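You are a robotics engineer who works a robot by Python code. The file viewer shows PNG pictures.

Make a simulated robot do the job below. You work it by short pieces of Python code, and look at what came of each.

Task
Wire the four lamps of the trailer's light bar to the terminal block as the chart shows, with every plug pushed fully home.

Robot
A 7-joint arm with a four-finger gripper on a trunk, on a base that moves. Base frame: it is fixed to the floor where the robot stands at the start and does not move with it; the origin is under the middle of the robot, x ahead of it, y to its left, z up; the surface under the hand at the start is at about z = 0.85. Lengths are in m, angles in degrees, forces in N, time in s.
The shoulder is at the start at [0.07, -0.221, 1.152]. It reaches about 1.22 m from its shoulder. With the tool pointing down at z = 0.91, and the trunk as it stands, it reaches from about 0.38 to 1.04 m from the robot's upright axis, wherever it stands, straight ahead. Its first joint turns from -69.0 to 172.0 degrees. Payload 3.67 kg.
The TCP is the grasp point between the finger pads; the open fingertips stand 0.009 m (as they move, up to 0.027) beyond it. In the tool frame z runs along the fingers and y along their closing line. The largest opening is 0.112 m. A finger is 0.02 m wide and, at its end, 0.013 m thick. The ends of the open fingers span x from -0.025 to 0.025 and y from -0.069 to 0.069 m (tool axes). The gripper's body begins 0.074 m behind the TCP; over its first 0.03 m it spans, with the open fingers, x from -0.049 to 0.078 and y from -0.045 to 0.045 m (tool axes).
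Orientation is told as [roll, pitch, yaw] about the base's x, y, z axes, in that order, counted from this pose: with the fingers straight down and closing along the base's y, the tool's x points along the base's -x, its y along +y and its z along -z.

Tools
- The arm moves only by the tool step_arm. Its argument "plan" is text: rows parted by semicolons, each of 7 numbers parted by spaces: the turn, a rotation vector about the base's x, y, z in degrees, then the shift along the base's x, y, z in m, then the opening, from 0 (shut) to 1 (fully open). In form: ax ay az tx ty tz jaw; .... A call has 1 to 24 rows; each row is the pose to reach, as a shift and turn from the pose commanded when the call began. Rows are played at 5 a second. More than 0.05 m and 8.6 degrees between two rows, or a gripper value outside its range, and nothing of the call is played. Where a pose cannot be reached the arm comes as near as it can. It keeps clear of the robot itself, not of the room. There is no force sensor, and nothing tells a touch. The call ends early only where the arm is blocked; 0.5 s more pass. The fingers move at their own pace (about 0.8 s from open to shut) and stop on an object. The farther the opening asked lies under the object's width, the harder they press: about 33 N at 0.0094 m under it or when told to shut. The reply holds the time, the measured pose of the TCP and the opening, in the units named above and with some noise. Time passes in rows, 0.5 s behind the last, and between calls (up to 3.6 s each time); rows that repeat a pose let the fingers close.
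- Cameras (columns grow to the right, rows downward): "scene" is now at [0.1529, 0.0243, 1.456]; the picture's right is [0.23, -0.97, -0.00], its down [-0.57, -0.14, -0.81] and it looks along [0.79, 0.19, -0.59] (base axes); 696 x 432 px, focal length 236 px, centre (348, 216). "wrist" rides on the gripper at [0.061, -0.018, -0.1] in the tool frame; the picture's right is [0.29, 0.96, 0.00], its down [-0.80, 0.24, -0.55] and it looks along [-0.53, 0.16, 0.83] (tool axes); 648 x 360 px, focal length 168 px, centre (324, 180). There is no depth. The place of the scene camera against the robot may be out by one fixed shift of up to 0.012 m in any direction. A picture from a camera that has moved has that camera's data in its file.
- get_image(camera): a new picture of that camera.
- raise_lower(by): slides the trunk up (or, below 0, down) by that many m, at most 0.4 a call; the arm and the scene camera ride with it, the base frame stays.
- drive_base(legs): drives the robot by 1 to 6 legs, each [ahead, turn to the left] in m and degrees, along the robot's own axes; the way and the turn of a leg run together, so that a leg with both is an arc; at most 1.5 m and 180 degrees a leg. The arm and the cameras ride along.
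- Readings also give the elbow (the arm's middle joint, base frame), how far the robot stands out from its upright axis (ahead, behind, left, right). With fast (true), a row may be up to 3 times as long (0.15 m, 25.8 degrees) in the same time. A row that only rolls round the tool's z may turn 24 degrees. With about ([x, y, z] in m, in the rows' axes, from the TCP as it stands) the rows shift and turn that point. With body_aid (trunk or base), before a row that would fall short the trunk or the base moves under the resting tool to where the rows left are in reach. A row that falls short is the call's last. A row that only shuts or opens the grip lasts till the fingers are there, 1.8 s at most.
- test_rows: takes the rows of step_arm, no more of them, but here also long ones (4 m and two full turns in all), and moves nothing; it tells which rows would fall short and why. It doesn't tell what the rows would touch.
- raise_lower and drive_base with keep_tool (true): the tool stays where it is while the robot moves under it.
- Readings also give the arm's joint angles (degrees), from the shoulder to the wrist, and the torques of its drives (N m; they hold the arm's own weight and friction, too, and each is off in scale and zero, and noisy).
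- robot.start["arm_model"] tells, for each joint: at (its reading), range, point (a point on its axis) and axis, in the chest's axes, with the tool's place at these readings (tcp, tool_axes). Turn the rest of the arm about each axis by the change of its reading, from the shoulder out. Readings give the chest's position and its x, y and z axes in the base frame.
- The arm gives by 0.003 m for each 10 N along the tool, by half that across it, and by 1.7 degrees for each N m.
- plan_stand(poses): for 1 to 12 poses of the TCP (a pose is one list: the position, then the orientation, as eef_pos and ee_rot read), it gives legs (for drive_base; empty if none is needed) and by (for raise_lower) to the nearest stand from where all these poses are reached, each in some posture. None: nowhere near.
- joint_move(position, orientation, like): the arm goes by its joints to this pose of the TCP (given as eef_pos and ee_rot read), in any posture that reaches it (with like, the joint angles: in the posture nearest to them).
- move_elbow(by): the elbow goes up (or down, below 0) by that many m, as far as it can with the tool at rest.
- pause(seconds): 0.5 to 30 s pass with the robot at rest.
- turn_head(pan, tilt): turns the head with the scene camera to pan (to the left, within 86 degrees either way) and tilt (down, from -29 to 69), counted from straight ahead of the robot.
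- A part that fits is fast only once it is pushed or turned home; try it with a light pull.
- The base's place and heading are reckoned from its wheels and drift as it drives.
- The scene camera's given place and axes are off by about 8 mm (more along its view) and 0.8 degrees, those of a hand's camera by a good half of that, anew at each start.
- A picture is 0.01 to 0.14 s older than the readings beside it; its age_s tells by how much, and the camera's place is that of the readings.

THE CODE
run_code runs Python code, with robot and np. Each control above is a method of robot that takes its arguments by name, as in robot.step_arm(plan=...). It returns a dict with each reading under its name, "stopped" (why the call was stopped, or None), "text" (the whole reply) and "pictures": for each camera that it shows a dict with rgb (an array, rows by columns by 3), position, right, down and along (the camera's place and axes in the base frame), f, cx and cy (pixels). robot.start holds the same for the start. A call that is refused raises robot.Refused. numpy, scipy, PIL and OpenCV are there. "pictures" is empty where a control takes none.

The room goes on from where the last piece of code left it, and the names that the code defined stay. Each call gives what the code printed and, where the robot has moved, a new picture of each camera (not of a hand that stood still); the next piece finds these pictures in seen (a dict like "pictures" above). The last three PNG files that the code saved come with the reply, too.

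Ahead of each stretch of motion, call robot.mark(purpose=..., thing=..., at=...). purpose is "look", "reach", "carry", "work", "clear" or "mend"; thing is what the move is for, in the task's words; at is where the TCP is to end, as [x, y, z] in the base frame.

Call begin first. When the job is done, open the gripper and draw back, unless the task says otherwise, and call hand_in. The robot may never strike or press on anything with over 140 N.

Request:
begin()

```text
The code runs in /workdir/runs/start0.
time: 0.0
eef_pos: [0.6346, 0.0386, 1.2083]
ee_rot: [0.0, 0.0, -0.1]
finger_gap: 0.1121
joint angles: [164.1, -6.5, 24.3, 102.9, -0.8, -60.0, 25.5]
joint torques: [27.16, 16.96, 2.52, -21.72, -0.2, -0.03, -0.19]
elbow: [0.245, -0.1495, 1.6388]
trunk travel left (down, up): [-0.6, 0.24]
robot x, y, heading: [0.0018, 0.0002, 0.1]
stands out: [0.7, 0.28, 0.3, 0.3]
chest position: [0.0001, -0.0005, 1.1516]
chest axes: [[1.0, 0.0, -0.0001], [0.0, 1.0, 0.0001], [0.0001, -0.0001, 1.0]]
head pan, tilt: [13.3, 36.0]
at 0 s; pictures: scene, wrist
```

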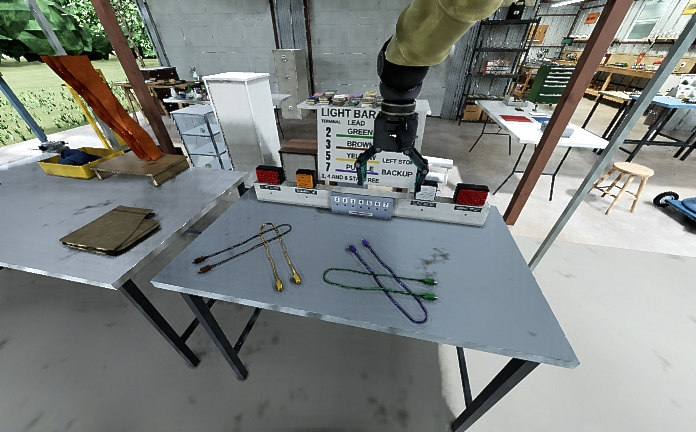

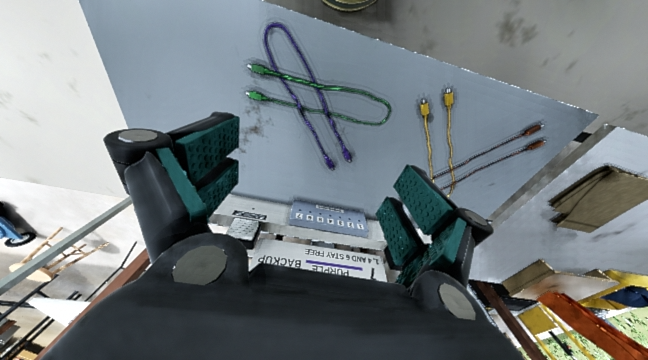

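```python
import numpy as np, cv2, json
from PIL import Image
print(robot.start.keys())
for k,v in robot.start.items():
    if k not in('pictures',): print(k, v)
P=robot.start['pictures']
for c in P:
    print(c,{k:v for k,v in P[c].items() if k!='rgb'}, P[c]['rgb'].shape)
def crop(im,x0,y0,x1,y1,s,name):
    a=Image.fromarray(np.asarray(im).astype(np.uint8)).crop((x0,y0,x1,y1)).resize((int((x1-x0)*s),int((y1-y0)*s)),Image.LANCZOS)
    a.save(name)
crop(P['scene']['rgb'],240,90,510,240,5,'a.png')
crop(P['scene']['rgb'],180,200,460,340,5,'b.png')
crop(P['wrist']['rgb'],200,0,570,290,4,'c.png')
```

```text
dict_keys(['stopped', 'text', 'time', 'eef_pos', 'ee_rot', 'finger_gap', 'joint angles', 'joint torques', 'elbow', 'trunk travel left (down, up)', 'robot x, y, heading', 'stands out', 'chest position', 'chest axes', 'head pan, tilt', 'pictures', 'arm_model'])
stopped None
text time: 0.0
eef_pos: [0.6346, 0.0386, 1.2083]
ee_rot: [0.0, 0.0, -0.1]
finger_gap: 0.1121
joint angles: [164.1, -6.5, 24.3, 102.9, -0.8, -60.0, 25.5]
joint torques: [27.16, 16.96, 2.52, -21.72, -0.2, -0.03, -0.19]
elbow: [0.245, -0.1495, 1.6388]
trunk travel left (down, up): [-0.6, 0.24]
robot x, y, heading: [0.0018, 0.0002, 0.1]
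stands out: [0.7, 0.28, 0.3, 0.3]
chest position: [0.0001, -0.0005, 1.1516]
chest axes: [[1.0, 0.0, -0.0001], [0.0, 1.0, 0.0001], [0.0001, -0.0001, 1.0]]
head pan, tilt: [13.3, 36.0]
time 0.0
eef_pos [0.6346, 0.0386, 1.2083]
ee_rot [0.0, 0.0, -0.1]
finger_gap 0.1121
joint angles [164.1, -6.5, 24.3, 102.9, -0.8, -60.0, 25.5]
joint torques [27.16, 16.96, 2.52, -21.72, -0.2, -0.03, -0.19]
elbow [0.245, -0.1495, 1.6388]
trunk travel left (down, up) [-0.6, 0.24]
robot x, y, heading [0.0018, 0.0002, 0.1]
stands out [0.7, 0.28, 0.3, 0.3]
chest position [0.0001, -0.0005, 1.1516]
chest axes [[1.0, 0.0, -0.0001], [0.0, 1.0, 0.0001], [0.0001, -0.0001, 1.0]]
head pan, tilt [13.3, 36.0]
arm_model {'at': [164.13, -6.53, 24.27, 102.9, -0.84, -59.98, 25.5], 'range': [[-66.0, 170.0], [-23.0, 147.0], [-147.0, 147.0], [2.0, 144.0], [-164.0, 164.0], [-115.0, 115.0], [-172.0, 172.0]], 'point': [[0.0699, -0.1361, 0.0001], [0.0699, -0.2214, 0.0001], [0.1123, -0.2036, 0.1491], [0.2428, -0.1473, 0.4862], [0.3796, -0.0826, 0.4411], [0.6347, 0.039, 0.2778], [0.6347, 0.039, 0.2228]], 'axis': [[0.0, -1.0, 0.0001], [0.9619, 0.0, -0.2734], [0.2716, 0.1139, 0.9556], [-0.4238, 0.9057, 0.0125], [0.7816, 0.3727, -0.5002], [0.4304, -0.9026, 0.0001], [0.0001, 0.0, -1.0]], 'slides': [False, False, False, False, False, False, False], 'tcp': [0.6347, 0.039, 0.0563], 'tool_axes': [[-1.0, 0.0001, -0.0001], [0.0001, 1.0, 0.0], [0.0001, 0.0, -1.0]]}
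scene {'position': array([0.1529, 0.0243, 1.456 ]), 'right': array([ 2.308e-01, -9.730e-01, -1.000e-04]), 'down': array([-0.5725, -0.1357, -0.8086]), 'along': array([ 0.7868,  0.1866, -0.5884]), 'f': 236.5, 'cx': 348.0, 'cy': 216.0, 'age_s': 0.049} (432, 696, 3)
wrist {'position': array([0.5732, 0.0207, 1.3075]), 'right': array([-0.2877,  0.9577, -0.0016]), 'down': array([0.7972, 0.2404, 0.5539]), 'along': array([ 0.5309,  0.1581, -0.8326]), 'f': 167.8, 'cx': 324.0, 'cy': 180.0, 'age_s': 0.043} (360, 648, 3)
at 0 s; pictures: a.png, b.png, c.png
```

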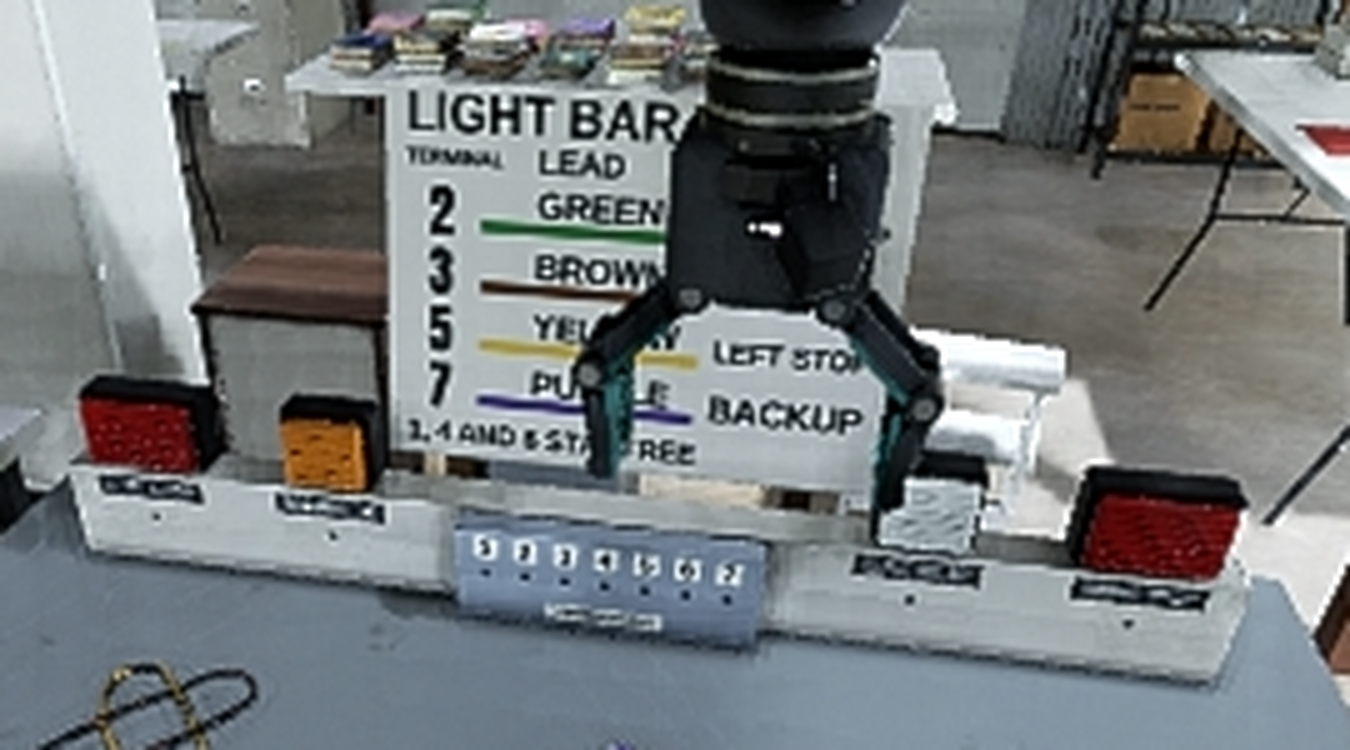

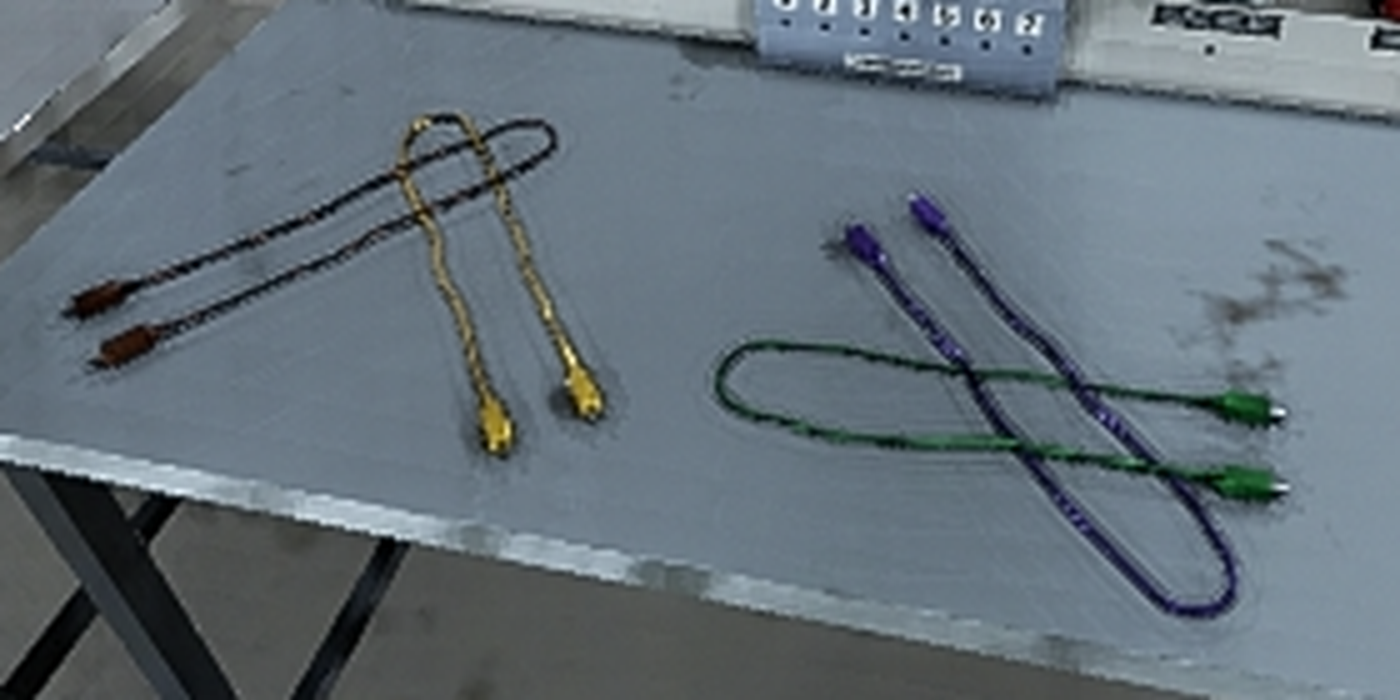

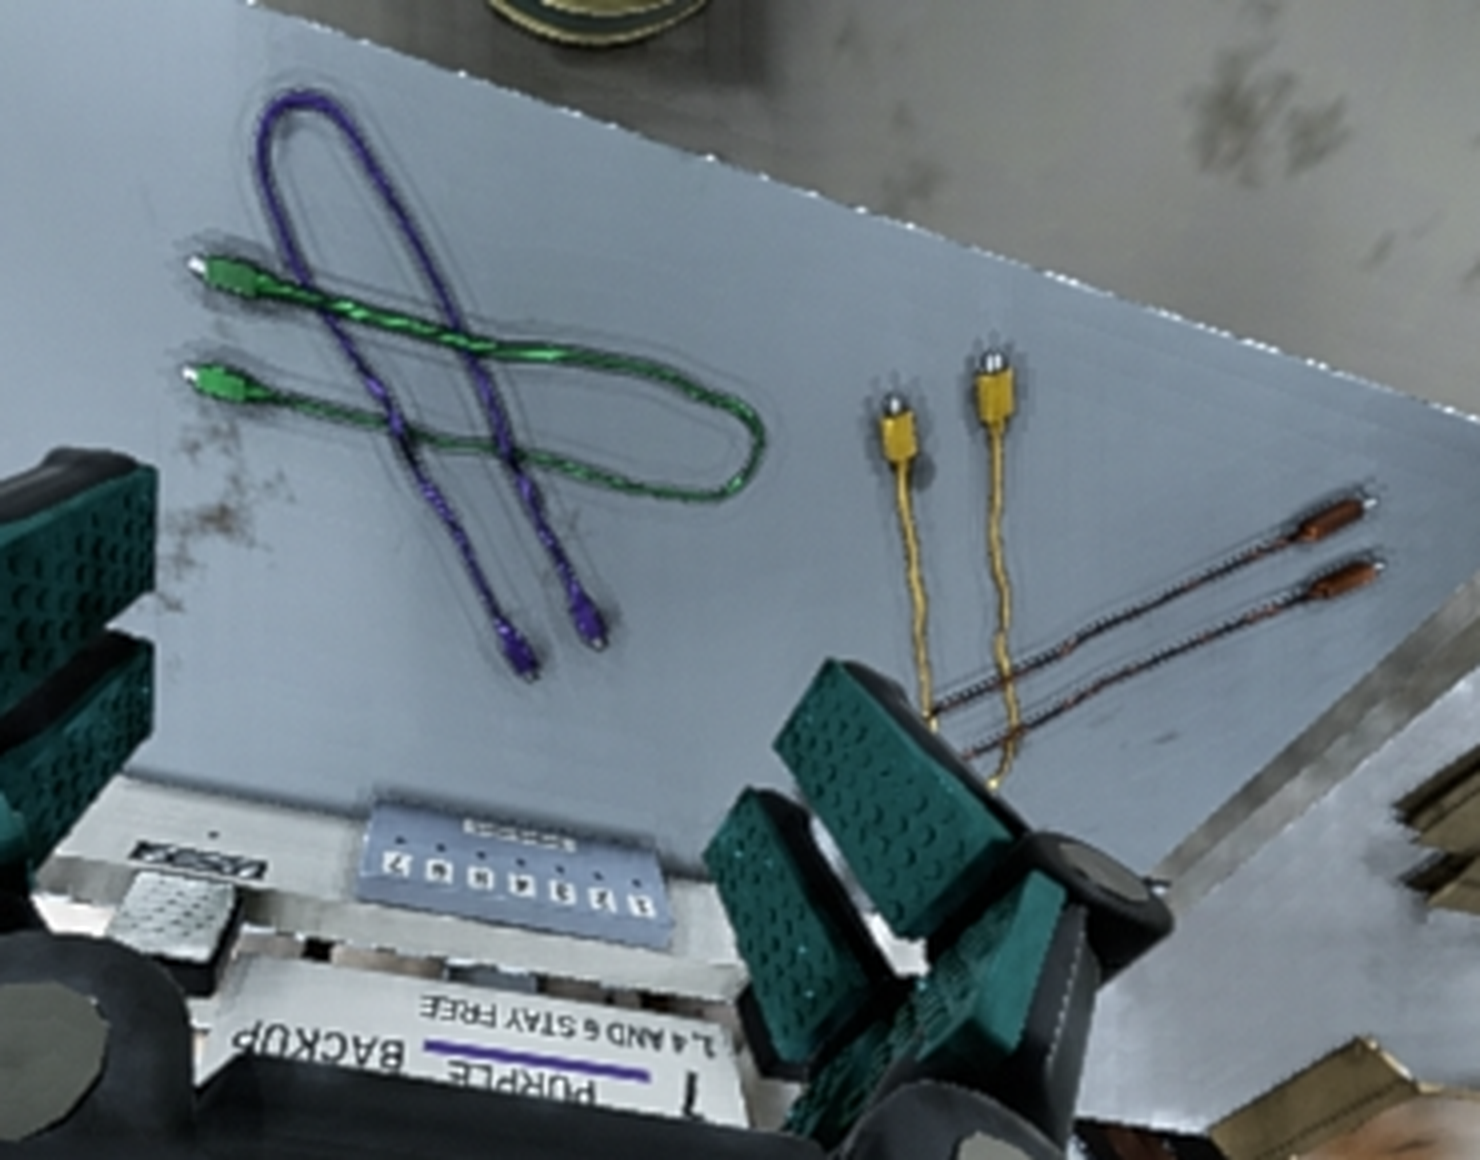

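```python
from scipy.spatial.transform import Rotation as Rot
def grab(cam,n=4):
    ims=[];r=None
    for i in range(n):
        r=robot.get_image(camera=cam); p=r['pictures'][cam]; ims.append(np.asarray(p['rgb']).astype(float))
    q=dict(p); q['rgb']=np.mean(ims,0); q['r']={k:v for k,v in r.items() if k not in('pictures',)}
    return q
def ray(p,u,v):
    d=np.array(p['along'])+np.array(p['right'])*(u-p['cx'])/p['f']+np.array(p['down'])*(v-p['cy'])/p['f']
    return np.array(p['position']),d/np.linalg.norm(d)
def proj(p,X):
    d=np.array(X)-p['position']; z=d@p['along']
    return np.array([p['cx']+p['f']*(d@p['right'])/z,p['cy']+p['f']*(d@p['down'])/z]).T
def onz(p,u,v,z):
    o,d=ray(p,u,v); return o+d*(z-o[2])/d[2]
def tri(rays):
    A=np.zeros((3,3));b=np.zeros(3)
    for o,d in rays:
        M=np.eye(3)-np.outer(d,d);A+=M;b+=M@o
    X=np.linalg.solve(A,b)
    return X,[np.linalg.norm(np.cross(X-o,d)) for o,d in rays]
def cropg(im,x0,y0,x1,y1,s,name,step=10,marks=None):
    im=np.clip(np.asarray(im),0,255).astype(np.uint8)
    a=cv2.resize(im[y0:y1,x0:x1],None,fx=s,fy=s,interpolation=cv2.INTER_CUBIC).copy()
    if step:
        for x in range((x0//step+1)*step,x1,step):
            X=int((x-x0+.5)*s); cv2.line(a,(X,0),(X,8),(255,255,0),1); cv2.putText(a,str(x),(X-12,20),0,0.4,(255,255,0),1)
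        for y in range((y0//step+1)*step,y1,step):
            Y=int((y-y0+.5)*s); cv2.line(a,(0,Y),(8,Y),(255,255,0),1); cv2.putText(a,str(y),(10,Y+4),0,0.4,(255,255,0),1)
    if marks is not None:
        for m in marks:
            cv2.drawMarker(a,(int((m[0]-x0+.5)*s),int((m[1]-y0+.5)*s)),(255,0,255),cv2.MARKER_CROSS,10,1)
    Image.fromarray(a).save(name)
S0=grab('scene',6); W0=grab('wrist',6)
print(S0['r']['text'])
print({k:v for k,v in S0.items() if k not in('rgb','r')})
print({k:v for k,v in W0.items() if k not in('rgb','r')})
cropg(S0['rgb'],245,155,375,225,11,'a.png')
cropg(S0['rgb'],375,165,505,235,11,'b.png')
cropg(W0['rgb'],205,180,395,290,8,'c.png')
```

```text
taken
{'position': array([0.1529, 0.0243, 1.456 ]), 'right': array([ 2.308e-01, -9.730e-01, -1.000e-04]), 'down': array([-0.5725, -0.1357, -0.8086]), 'along': array([ 0.7868,  0.1866, -0.5884]), 'f': 236.5, 'cx': 348.0, 'cy': 216.0, 'age_s': 0.049}
{'position': array([0.5732, 0.0207, 1.3075]), 'right': array([-0.2877,  0.9577, -0.0016]), 'down': array([0.7972, 0.2404, 0.5539]), 'along': array([ 0.5309,  0.1581, -0.8326]), 'f': 167.8, 'cx': 324.0, 'cy': 180.0, 'age_s': 0.043}
at 0 s; pictures: a.png, b.png, c.png
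```

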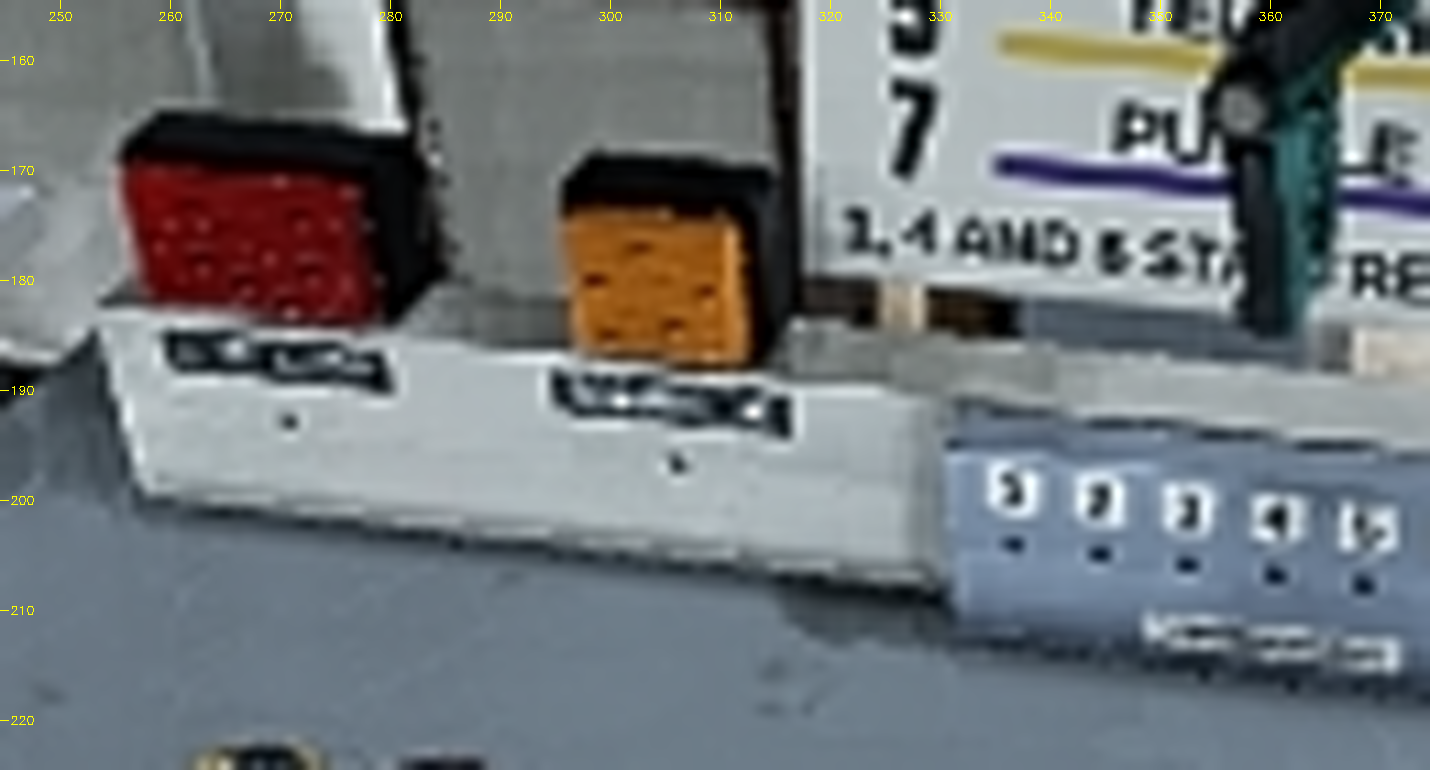

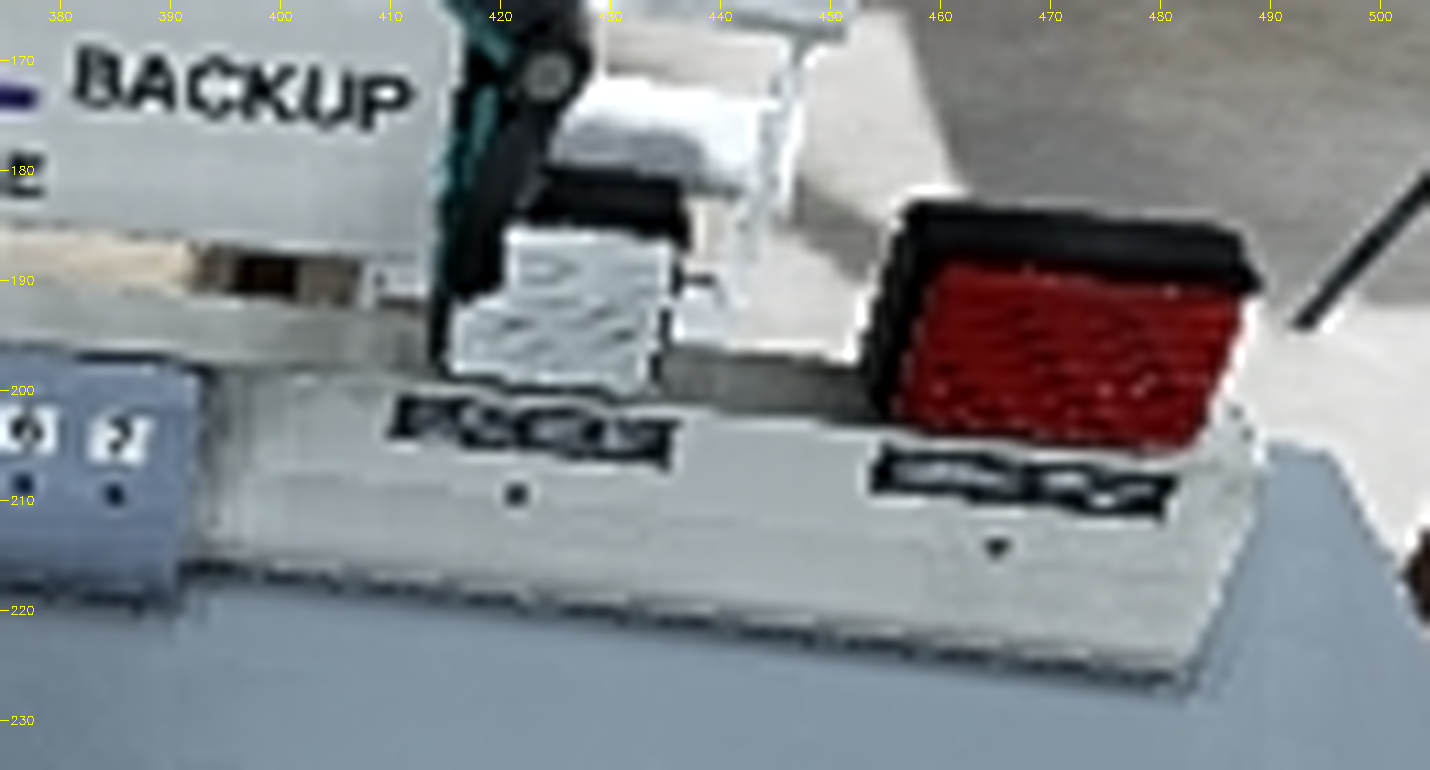

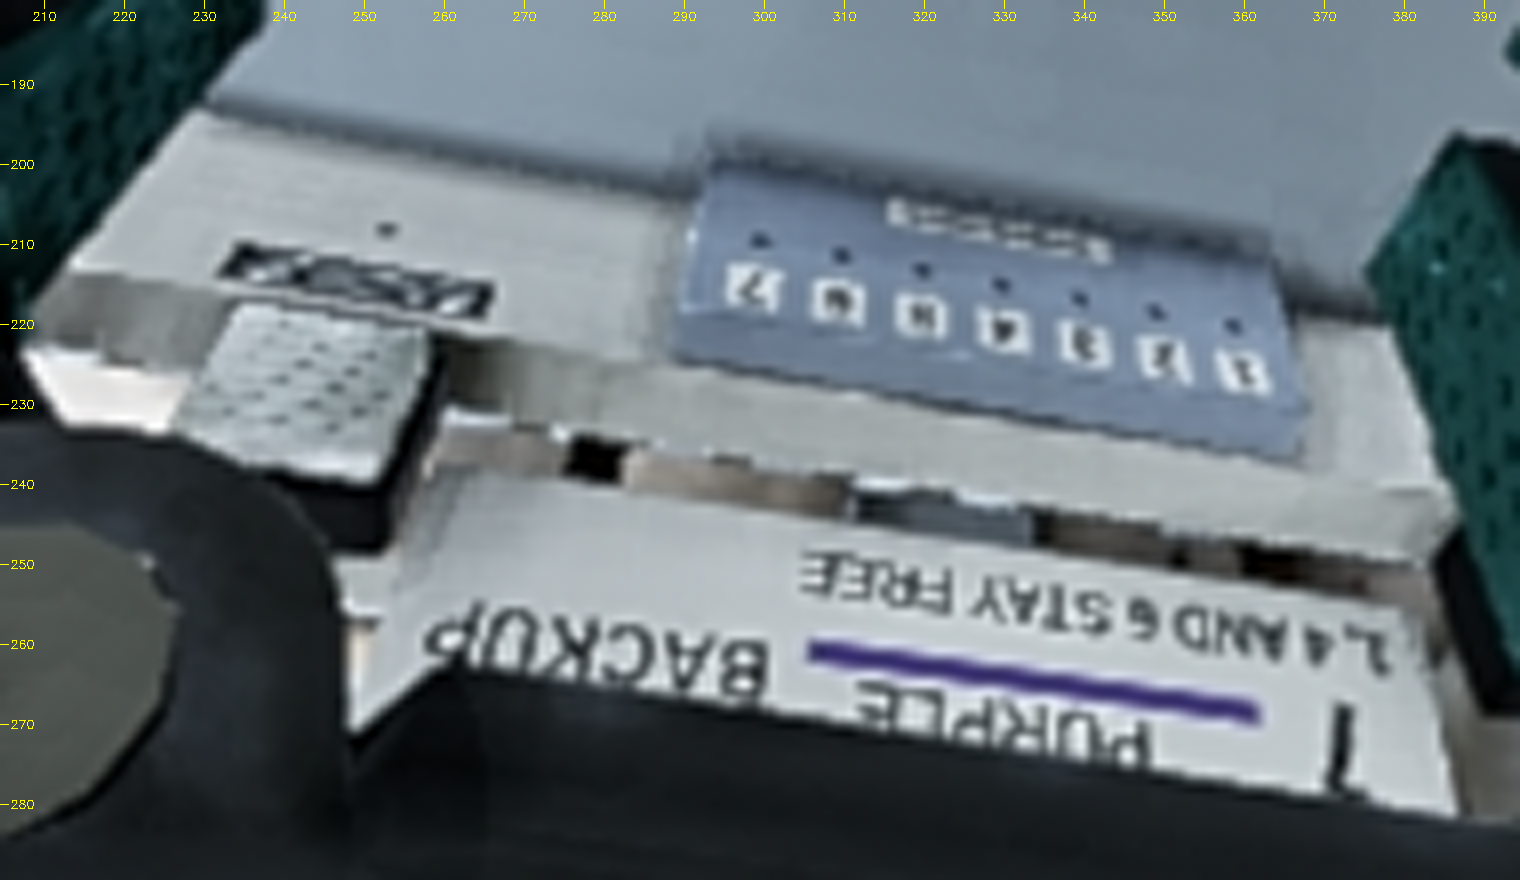

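```python
def darkc(p,u,v,r=2.5):
    g=np.asarray(p['rgb']).astype(float).mean(2)
    for it in range(3):
        R=int(r+2); ui,vi=int(round(u)),int(round(v))
        ys,xs=np.mgrid[vi-R:vi+R+1,ui-R:ui+R+1]; w=g[vi-R:vi+R+1,ui-R:ui+R+1]
        dd=np.hypot(xs-u,ys-v); bg=np.median(w[(dd>r)&(dd<r+1.5)])
        ww=np.clip(bg-w-0.1*bg,0,None)*(dd<=r)
        u=(ww*xs).sum()/ww.sum(); v=(ww*ys).sum()/ww.sum()
    return np.array([u,v])
sS={'1':(336.6,204),'2':(344.5,205),'3':(352.4,206),'4':(360.4,206.8),'5':(368.5,207.7),'6':(376.7,208.6),'7':(385,209.5),'BK':(421.4,209.5),'RS':(465.2,214.3),'MK':(306.1,196.7),'LS':(270.8,192.8)}
sW={'7':(299.7,209.6),'6':(309.7,211.5),'5':(319.7,213.3),'4':(329.7,215.1),'3':(339.5,216.9),'2':(349.1,218.6),'1':(358.6,220.3),'BK':(252.8,208.2)}
for k in sS: sS[k]=darkc(S0,*sS[k],r=1.8)
for k in sW: sW[k]=darkc(W0,*sW[k],r=1.8)
for k in sW:
    print(k,sS[k].round(2),sW[k].round(2),[np.round(a,4) for a in tri([ray(S0,*sS[k]),ray(W0,*sW[k])])])
cropg(S0['rgb'],185,215,315,300,11,'a.png')
cropg(S0['rgb'],315,230,445,330,11,'b.png')
cropg(W0['rgb'],235,10,405,180,7,'c.png')
```

```text
7 [384.92 209.52] [299.62 209.66] [array([0.9585, 0.0575, 0.9115]), array([0.0037, 0.0037])]
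6 [376.63 208.55] [309.75 211.5 ] [array([0.9591, 0.0912, 0.9099]), array([0.004, 0.004])]
5 [368.46 207.68] [319.88 213.31] [array([0.9599, 0.1254, 0.9079]), array([0.0038, 0.0038])]
4 [360.41 206.81] [329.7  215.17] [array([0.9611, 0.1597, 0.9058]), array([0.0037, 0.0037])]
3 [352.45 205.85] [339.54 216.92] [array([0.9588, 0.1935, 0.9067]), array([0.0036, 0.0036])]
2 [344.53 204.85] [349.03 218.6 ] [array([0.9572, 0.2271, 0.9071]), array([0.0039, 0.0039])]
1 [336.64 204.03] [358.7  220.36] [array([0.9556, 0.2615, 0.9071]), array([0.0035, 0.0035])]
BK [421.48 209.51] [252.87 208.28] [array([ 0.9868, -0.0854,  0.9176]), array([0.0033, 0.0033])]
at 0 s; pictures: a.png, b.png, c.png
```

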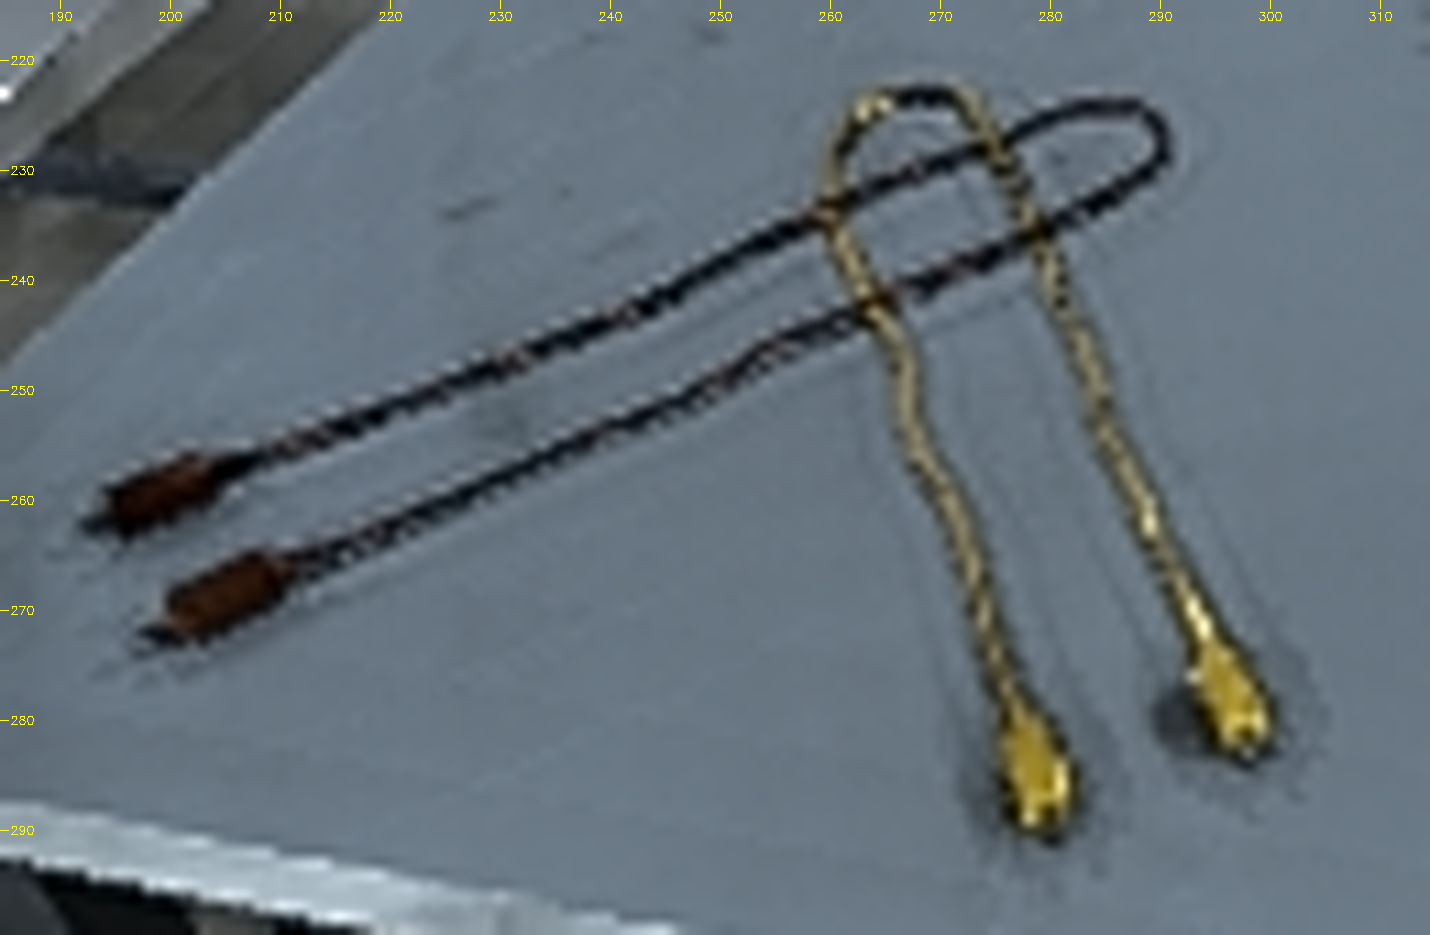

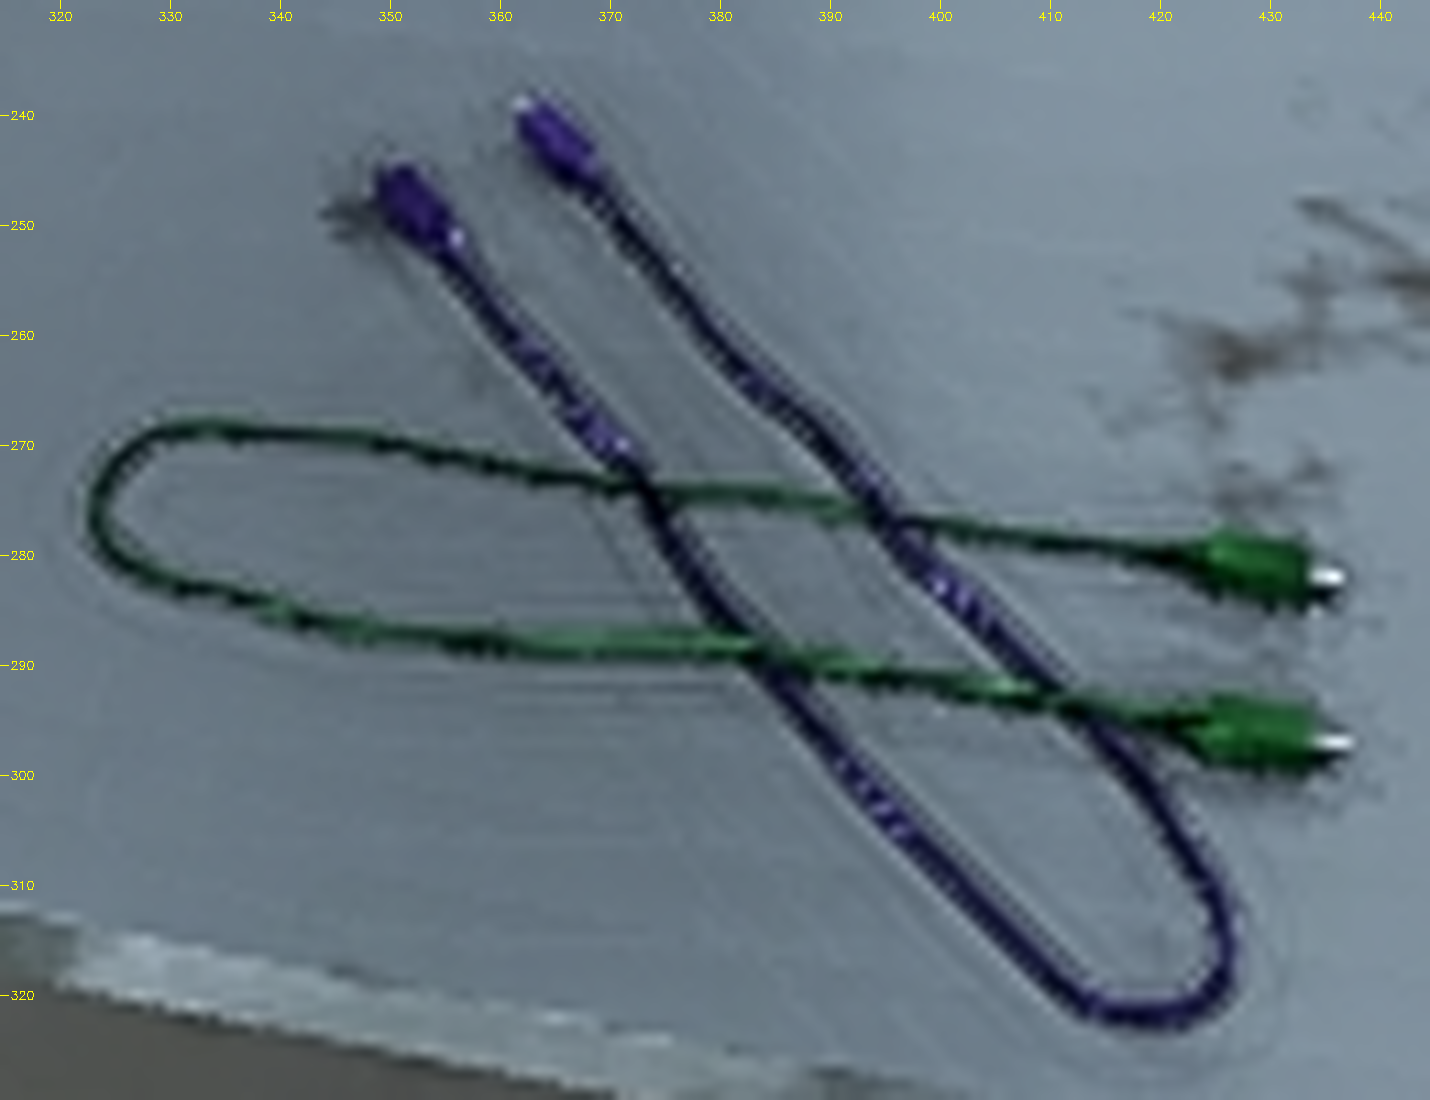

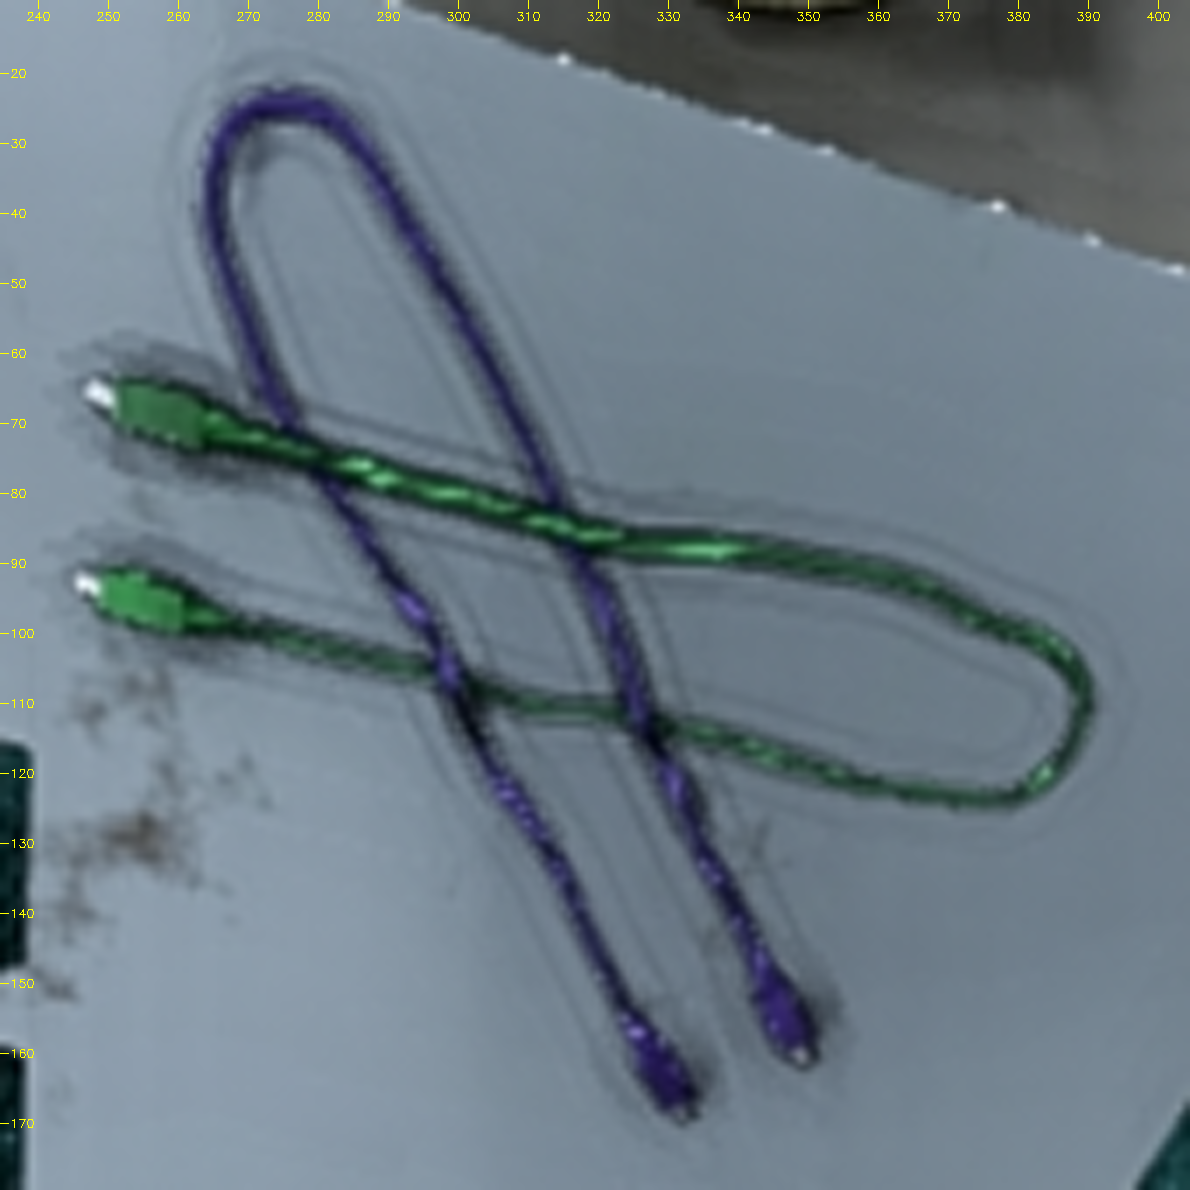

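```python
def ortho(p,z,xr=(0.45,1.05),yr=(-0.3,0.7),res=0.0007,name=None,grid=0.05):
    xs=np.arange(xr[1],xr[0],-res); ys=np.arange(yr[1],yr[0],-res)
    X,Y=np.meshgrid(xs,ys,indexing='ij'); Pp=np.stack([X,Y,np.full_like(X,z)],-1).reshape(-1,3)
    uv=proj(p,Pp).reshape(X.shape+(2,)).astype(np.float32)
    im=cv2.remap(np.clip(p['rgb'],0,255).astype(np.uint8),uv[...,0],uv[...,1],cv2.INTER_CUBIC)
    if grid:
        ov=im.copy()
        for x in np.arange(np.ceil(xr[0]/grid)*grid,xr[1],grid):
            r=int(round((xr[1]-x)/res)); cv2.line(ov,(0,r),(im.shape[1],r),(255,255,0),1); cv2.putText(im,'%.2f'%x,(0,r-2),0,0.45,(255,255,0),1);cv2.putText(ov,'%.2f'%x,(0,r-2),0,0.45,(255,255,0),1)
        for y in np.arange(np.ceil(yr[0]/grid)*grid,yr[1],grid):
            c=int(round((yr[1]-y)/res)); cv2.line(ov,(c,0),(c,im.shape[0]),(255,255,0),1); cv2.putText(im,'%.2f'%y,(c+2,12),0,0.45,(255,255,0),1);cv2.putText(ov,'%.2f'%y,(c+2,12),0,0.45,(255,255,0),1)
        im=cv2.addWeighted(im,0.75,ov,0.25,0)
    if name: Image.fromarray(im).save(name)
    return im
for nm,a,b in [('g1',(428.7,281),(254.6,95.5)),('g2',(429,296.3),(257.2,68.5)),('p1',(365,242.5),(330,163.3)),('p2',(352,248),(347,155.5)),('y1',(296.3,277.5),(424.5,109)),('y2',(278.7,284.5),(448.5,98.5)),('b1',(199.3,259.5),(536,145)),('b2',(205,269),(533,130))]:
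    print(nm,[np.round(a,4) for a in tri([ray(S0,*a),ray(W0,*b)])])
ortho(S0,0.855,name='a.png'); ortho(W0,0.855,name='b.png')
```

```text
g1 [array([ 0.6704, -0.115 ,  0.8669]), array([0.0065, 0.0065])]
g2 [array([ 0.6148, -0.1139,  0.8653]), array([0.0062, 0.0062])]
p1 [array([0.7928, 0.1083, 0.8672]), array([0.004, 0.004])]
p2 [array([0.7562, 0.1486, 0.864 ]), array([0.0044, 0.0044])]
y1 [array([0.5829, 0.2866, 0.8675]), array([0.0055, 0.0055])]
y2 [array([0.5461, 0.3277, 0.867 ]), array([0.0056, 0.0056])]
b1 [array([0.5748, 0.6319, 0.8717]), array([0.004, 0.004])]
b2 [array([0.5455, 0.5867, 0.8697]), array([0.0036, 0.0036])]
at 0 s; pictures: a.png, b.png
```

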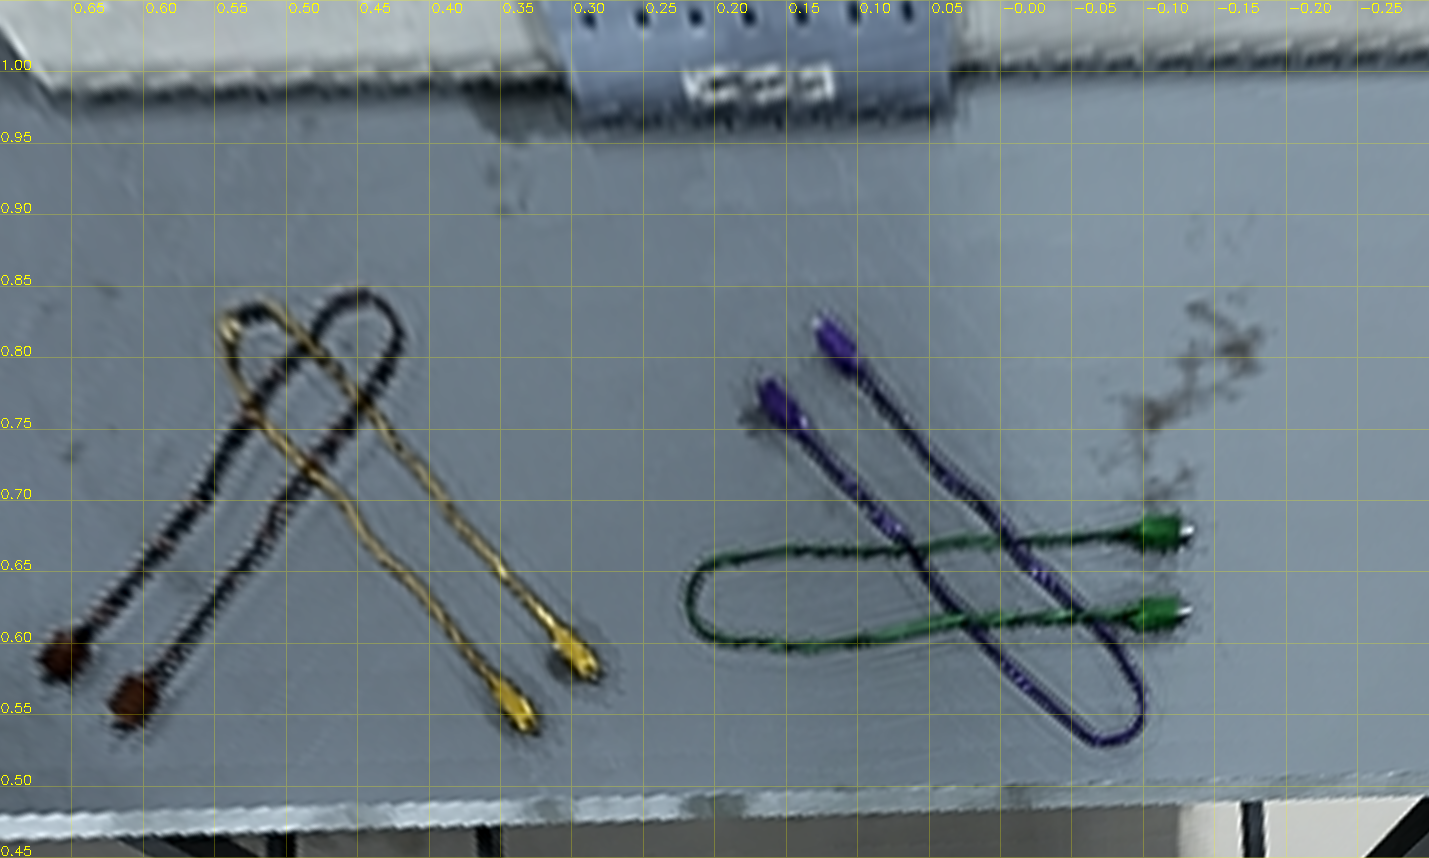

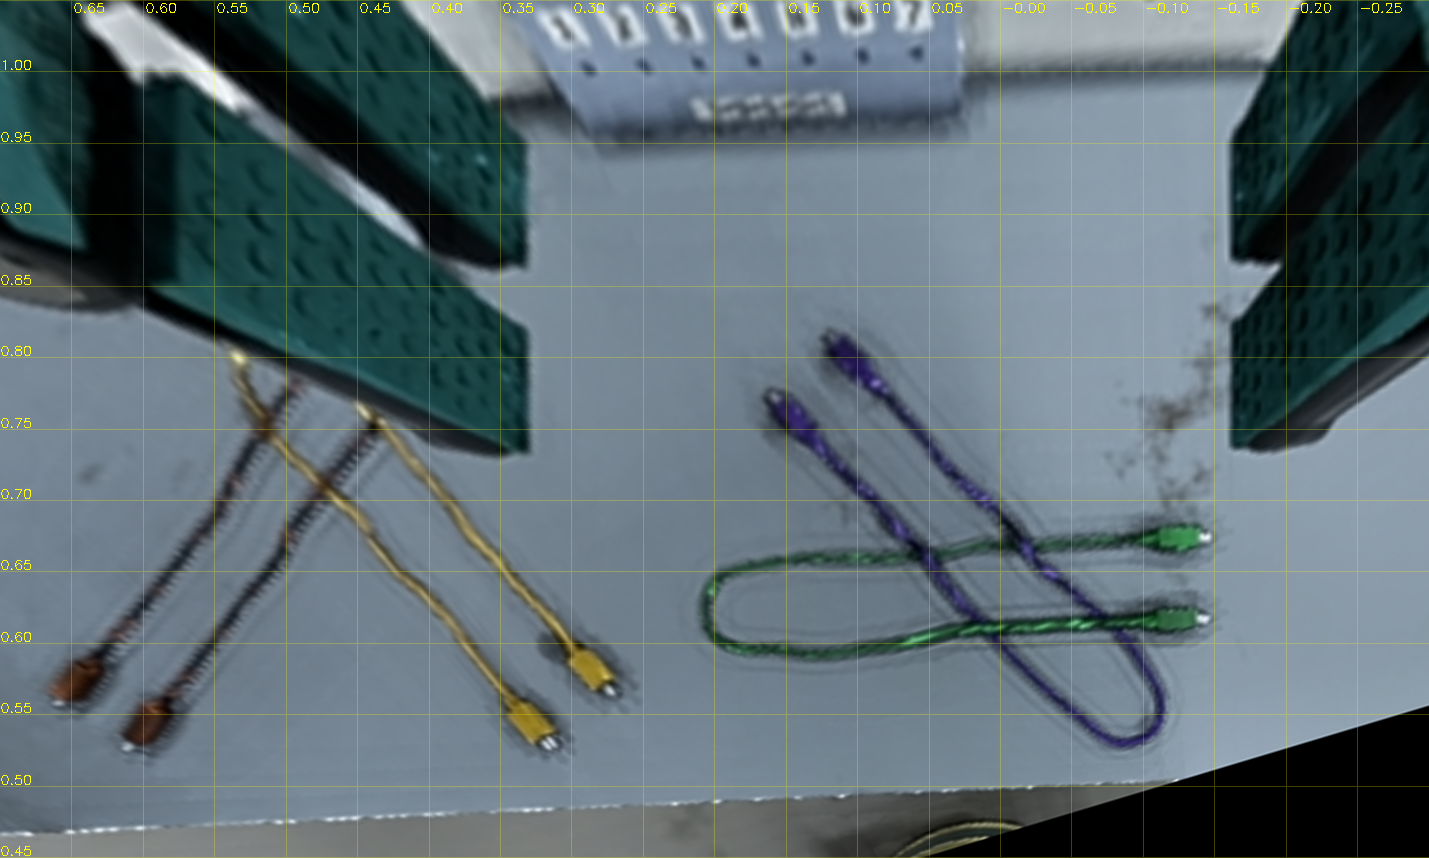

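```python
def onplane(p,u,v,P0,n):
    o,d=ray(p,u,v); return o+d*((P0-o)@n)/(d@n)
ZT=0.85
A=onz(S0,257.5,200.3,ZT); B=onz(S0,482.5,226.8,ZT); print('bar bottom',A,B,np.linalg.norm(A-B))
t=(A-B)/np.linalg.norm(A-B); n=np.array([t[1],-t[0],0]); print('n',n,np.degrees(np.arctan2(n[1],n[0])))
for k,uv in dict(topL=(253.5,182.3),topR=(489.3,206.8),LS=sS['LS'],MK=sS['MK'],BK=sS['BK'],RS=sS['RS'],lensLS_tl=(255.5,169.2),lensLS_bl=(257.8,182),lensLS_br=(279,184.3),MK_tl=(295.6,173.5),MK_bl=(296.5,187),MK_br=(312.7,188.3),BK_tr=(435.8,186.5),BK_br=(433.5,200.3),BK_bl=(415.3,198.7),RS_tl=(459.3,188.3),RS_tr=(487.5,191),RS_br=(483,205.7),RS_bl=(455.5,203.3)).items():
    print(k,onplane(S0,*uv,A,n).round(4))
C=onz(S0,331,213,ZT); D=onz(S0,390,220.3,ZT); print('block',C,D,(C-A)@n,(D-A)@n)
for k in '1234567': print(k,onplane(S0,*sS[k],C,n).round(4))
print('wrist')
A2=onz(W0,229,193,ZT); B2=onz(W0,378,219.8,ZT); print(A2,B2)
t2=(B2-A2)/np.linalg.norm(A2-B2); n2=np.array([t2[1],-t2[0],0]); print(np.degrees(np.arctan2(n2[1],n2[0])))
for k,uv in dict(BK=sW['BK'],top=(213,213.2),BK_br=(235,217.3),BK_bl=(258.3,220.8),BK_tl=(252,239.8),BK_tr=(226,233.5)).items(): print(k,onplane(W0,*uv,A2,n2).round(4))
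print('robot part',[onz(W0,348,11,z).round(3) for z in(0.1,0.2,0.3,0.4)])
poses=[[0.67,-0.10,0.88,0,0,-90],[0.615,-0.10,0.88,0,0,-90],[0.59,0.30,0.88,0,0,-135],[0.555,0.34,0.88,0,0,-135],[0.59,0.63,0.88,0,0,140],[0.94,0.59,0.93,0,-8,2],[0.97,-0.25,0.93,0,-8,2],[0.78,0.1,0.88,0,0,45],[0.92,0.22,0.93,0,-8,2]]
r=robot.plan_stand(poses=poses); print(r['text'])
cropg(W0['rgb'],400,70,570,210,8,'a.png')
```

```text
bar bottom [0.98762038 0.66799326 0.85      ] [ 1.01717163 -0.33709321  0.85      ] 1.0055208073223525
n [0.99956805 0.029389   0.        ] 1.6841080708920786
topL [0.9877 0.664  0.9471]
topR [ 1.017  -0.3311  0.9477]
LS [0.9899 0.5889 0.9004]
MK [0.995  0.4173 0.9011]
BK [ 1.0098 -0.0854  0.901 ]
RS [ 1.0148 -0.256   0.9015]
lensLS_tl [0.9885 0.6372 1.014 ]
lensLS_bl [0.9884 0.6417 0.951 ]
lensLS_br [0.9914 0.5389 0.9505]
MK_tl [0.994  0.4522 1.0116]
MK_bl [0.9938 0.457  0.946 ]
MK_br [0.996  0.3821 0.948 ]
BK_tr [ 1.0108 -0.119   1.0129]
BK_br [ 1.0109 -0.1232  0.9508]
BK_bl [ 1.0088 -0.0526  0.9495]
RS_tl [ 1.0133 -0.204   1.0146]
RS_tr [ 1.0162 -0.3031  1.0145]
RS_br [ 1.0163 -0.3078  0.9497]
RS_bl [ 1.0134 -0.2074  0.9476]
block [0.96784351 0.29500956 0.85      ] [0.97418234 0.03569195 0.85      ] -0.030729948668658354 -0.032014936980720235
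1 [0.9686 0.2678 0.901 ]
2 [0.9697 0.2332 0.9014]
3 [0.9707 0.1988 0.9009]
4 [0.9717 0.1647 0.9007]
5 [0.9727 0.1306 0.9008]
6 [0.9737 0.0964 0.9012]
7 [0.9747 0.0619 0.901 ]
wrist
[ 1.01142126 -0.19127998  0.85      ] [0.98223598 0.36187965 0.85      ]
3.020183904308587
BK [ 1.0063 -0.0934  0.9012]
top [ 1.0115 -0.1927  0.9475]
BK_br [ 1.0081 -0.1291  0.9494]
BK_bl [ 1.0045 -0.0609  0.9483]
BK_tl [ 1.0043 -0.0561  1.016 ]
BK_tr [ 1.0081 -0.1274  1.0086]
robot part [array([0.301, 0.067, 0.1  ]), array([0.324, 0.063, 0.2  ]), array([0.346, 0.059, 0.3  ]), array([0.369, 0.055, 0.4  ])]
legs: [[0.0, 53.1], [0.375, 0.0], [0.0, -53.1]]
by: 0.1
at 0 s; pictures: scene, wrist, a.png
```

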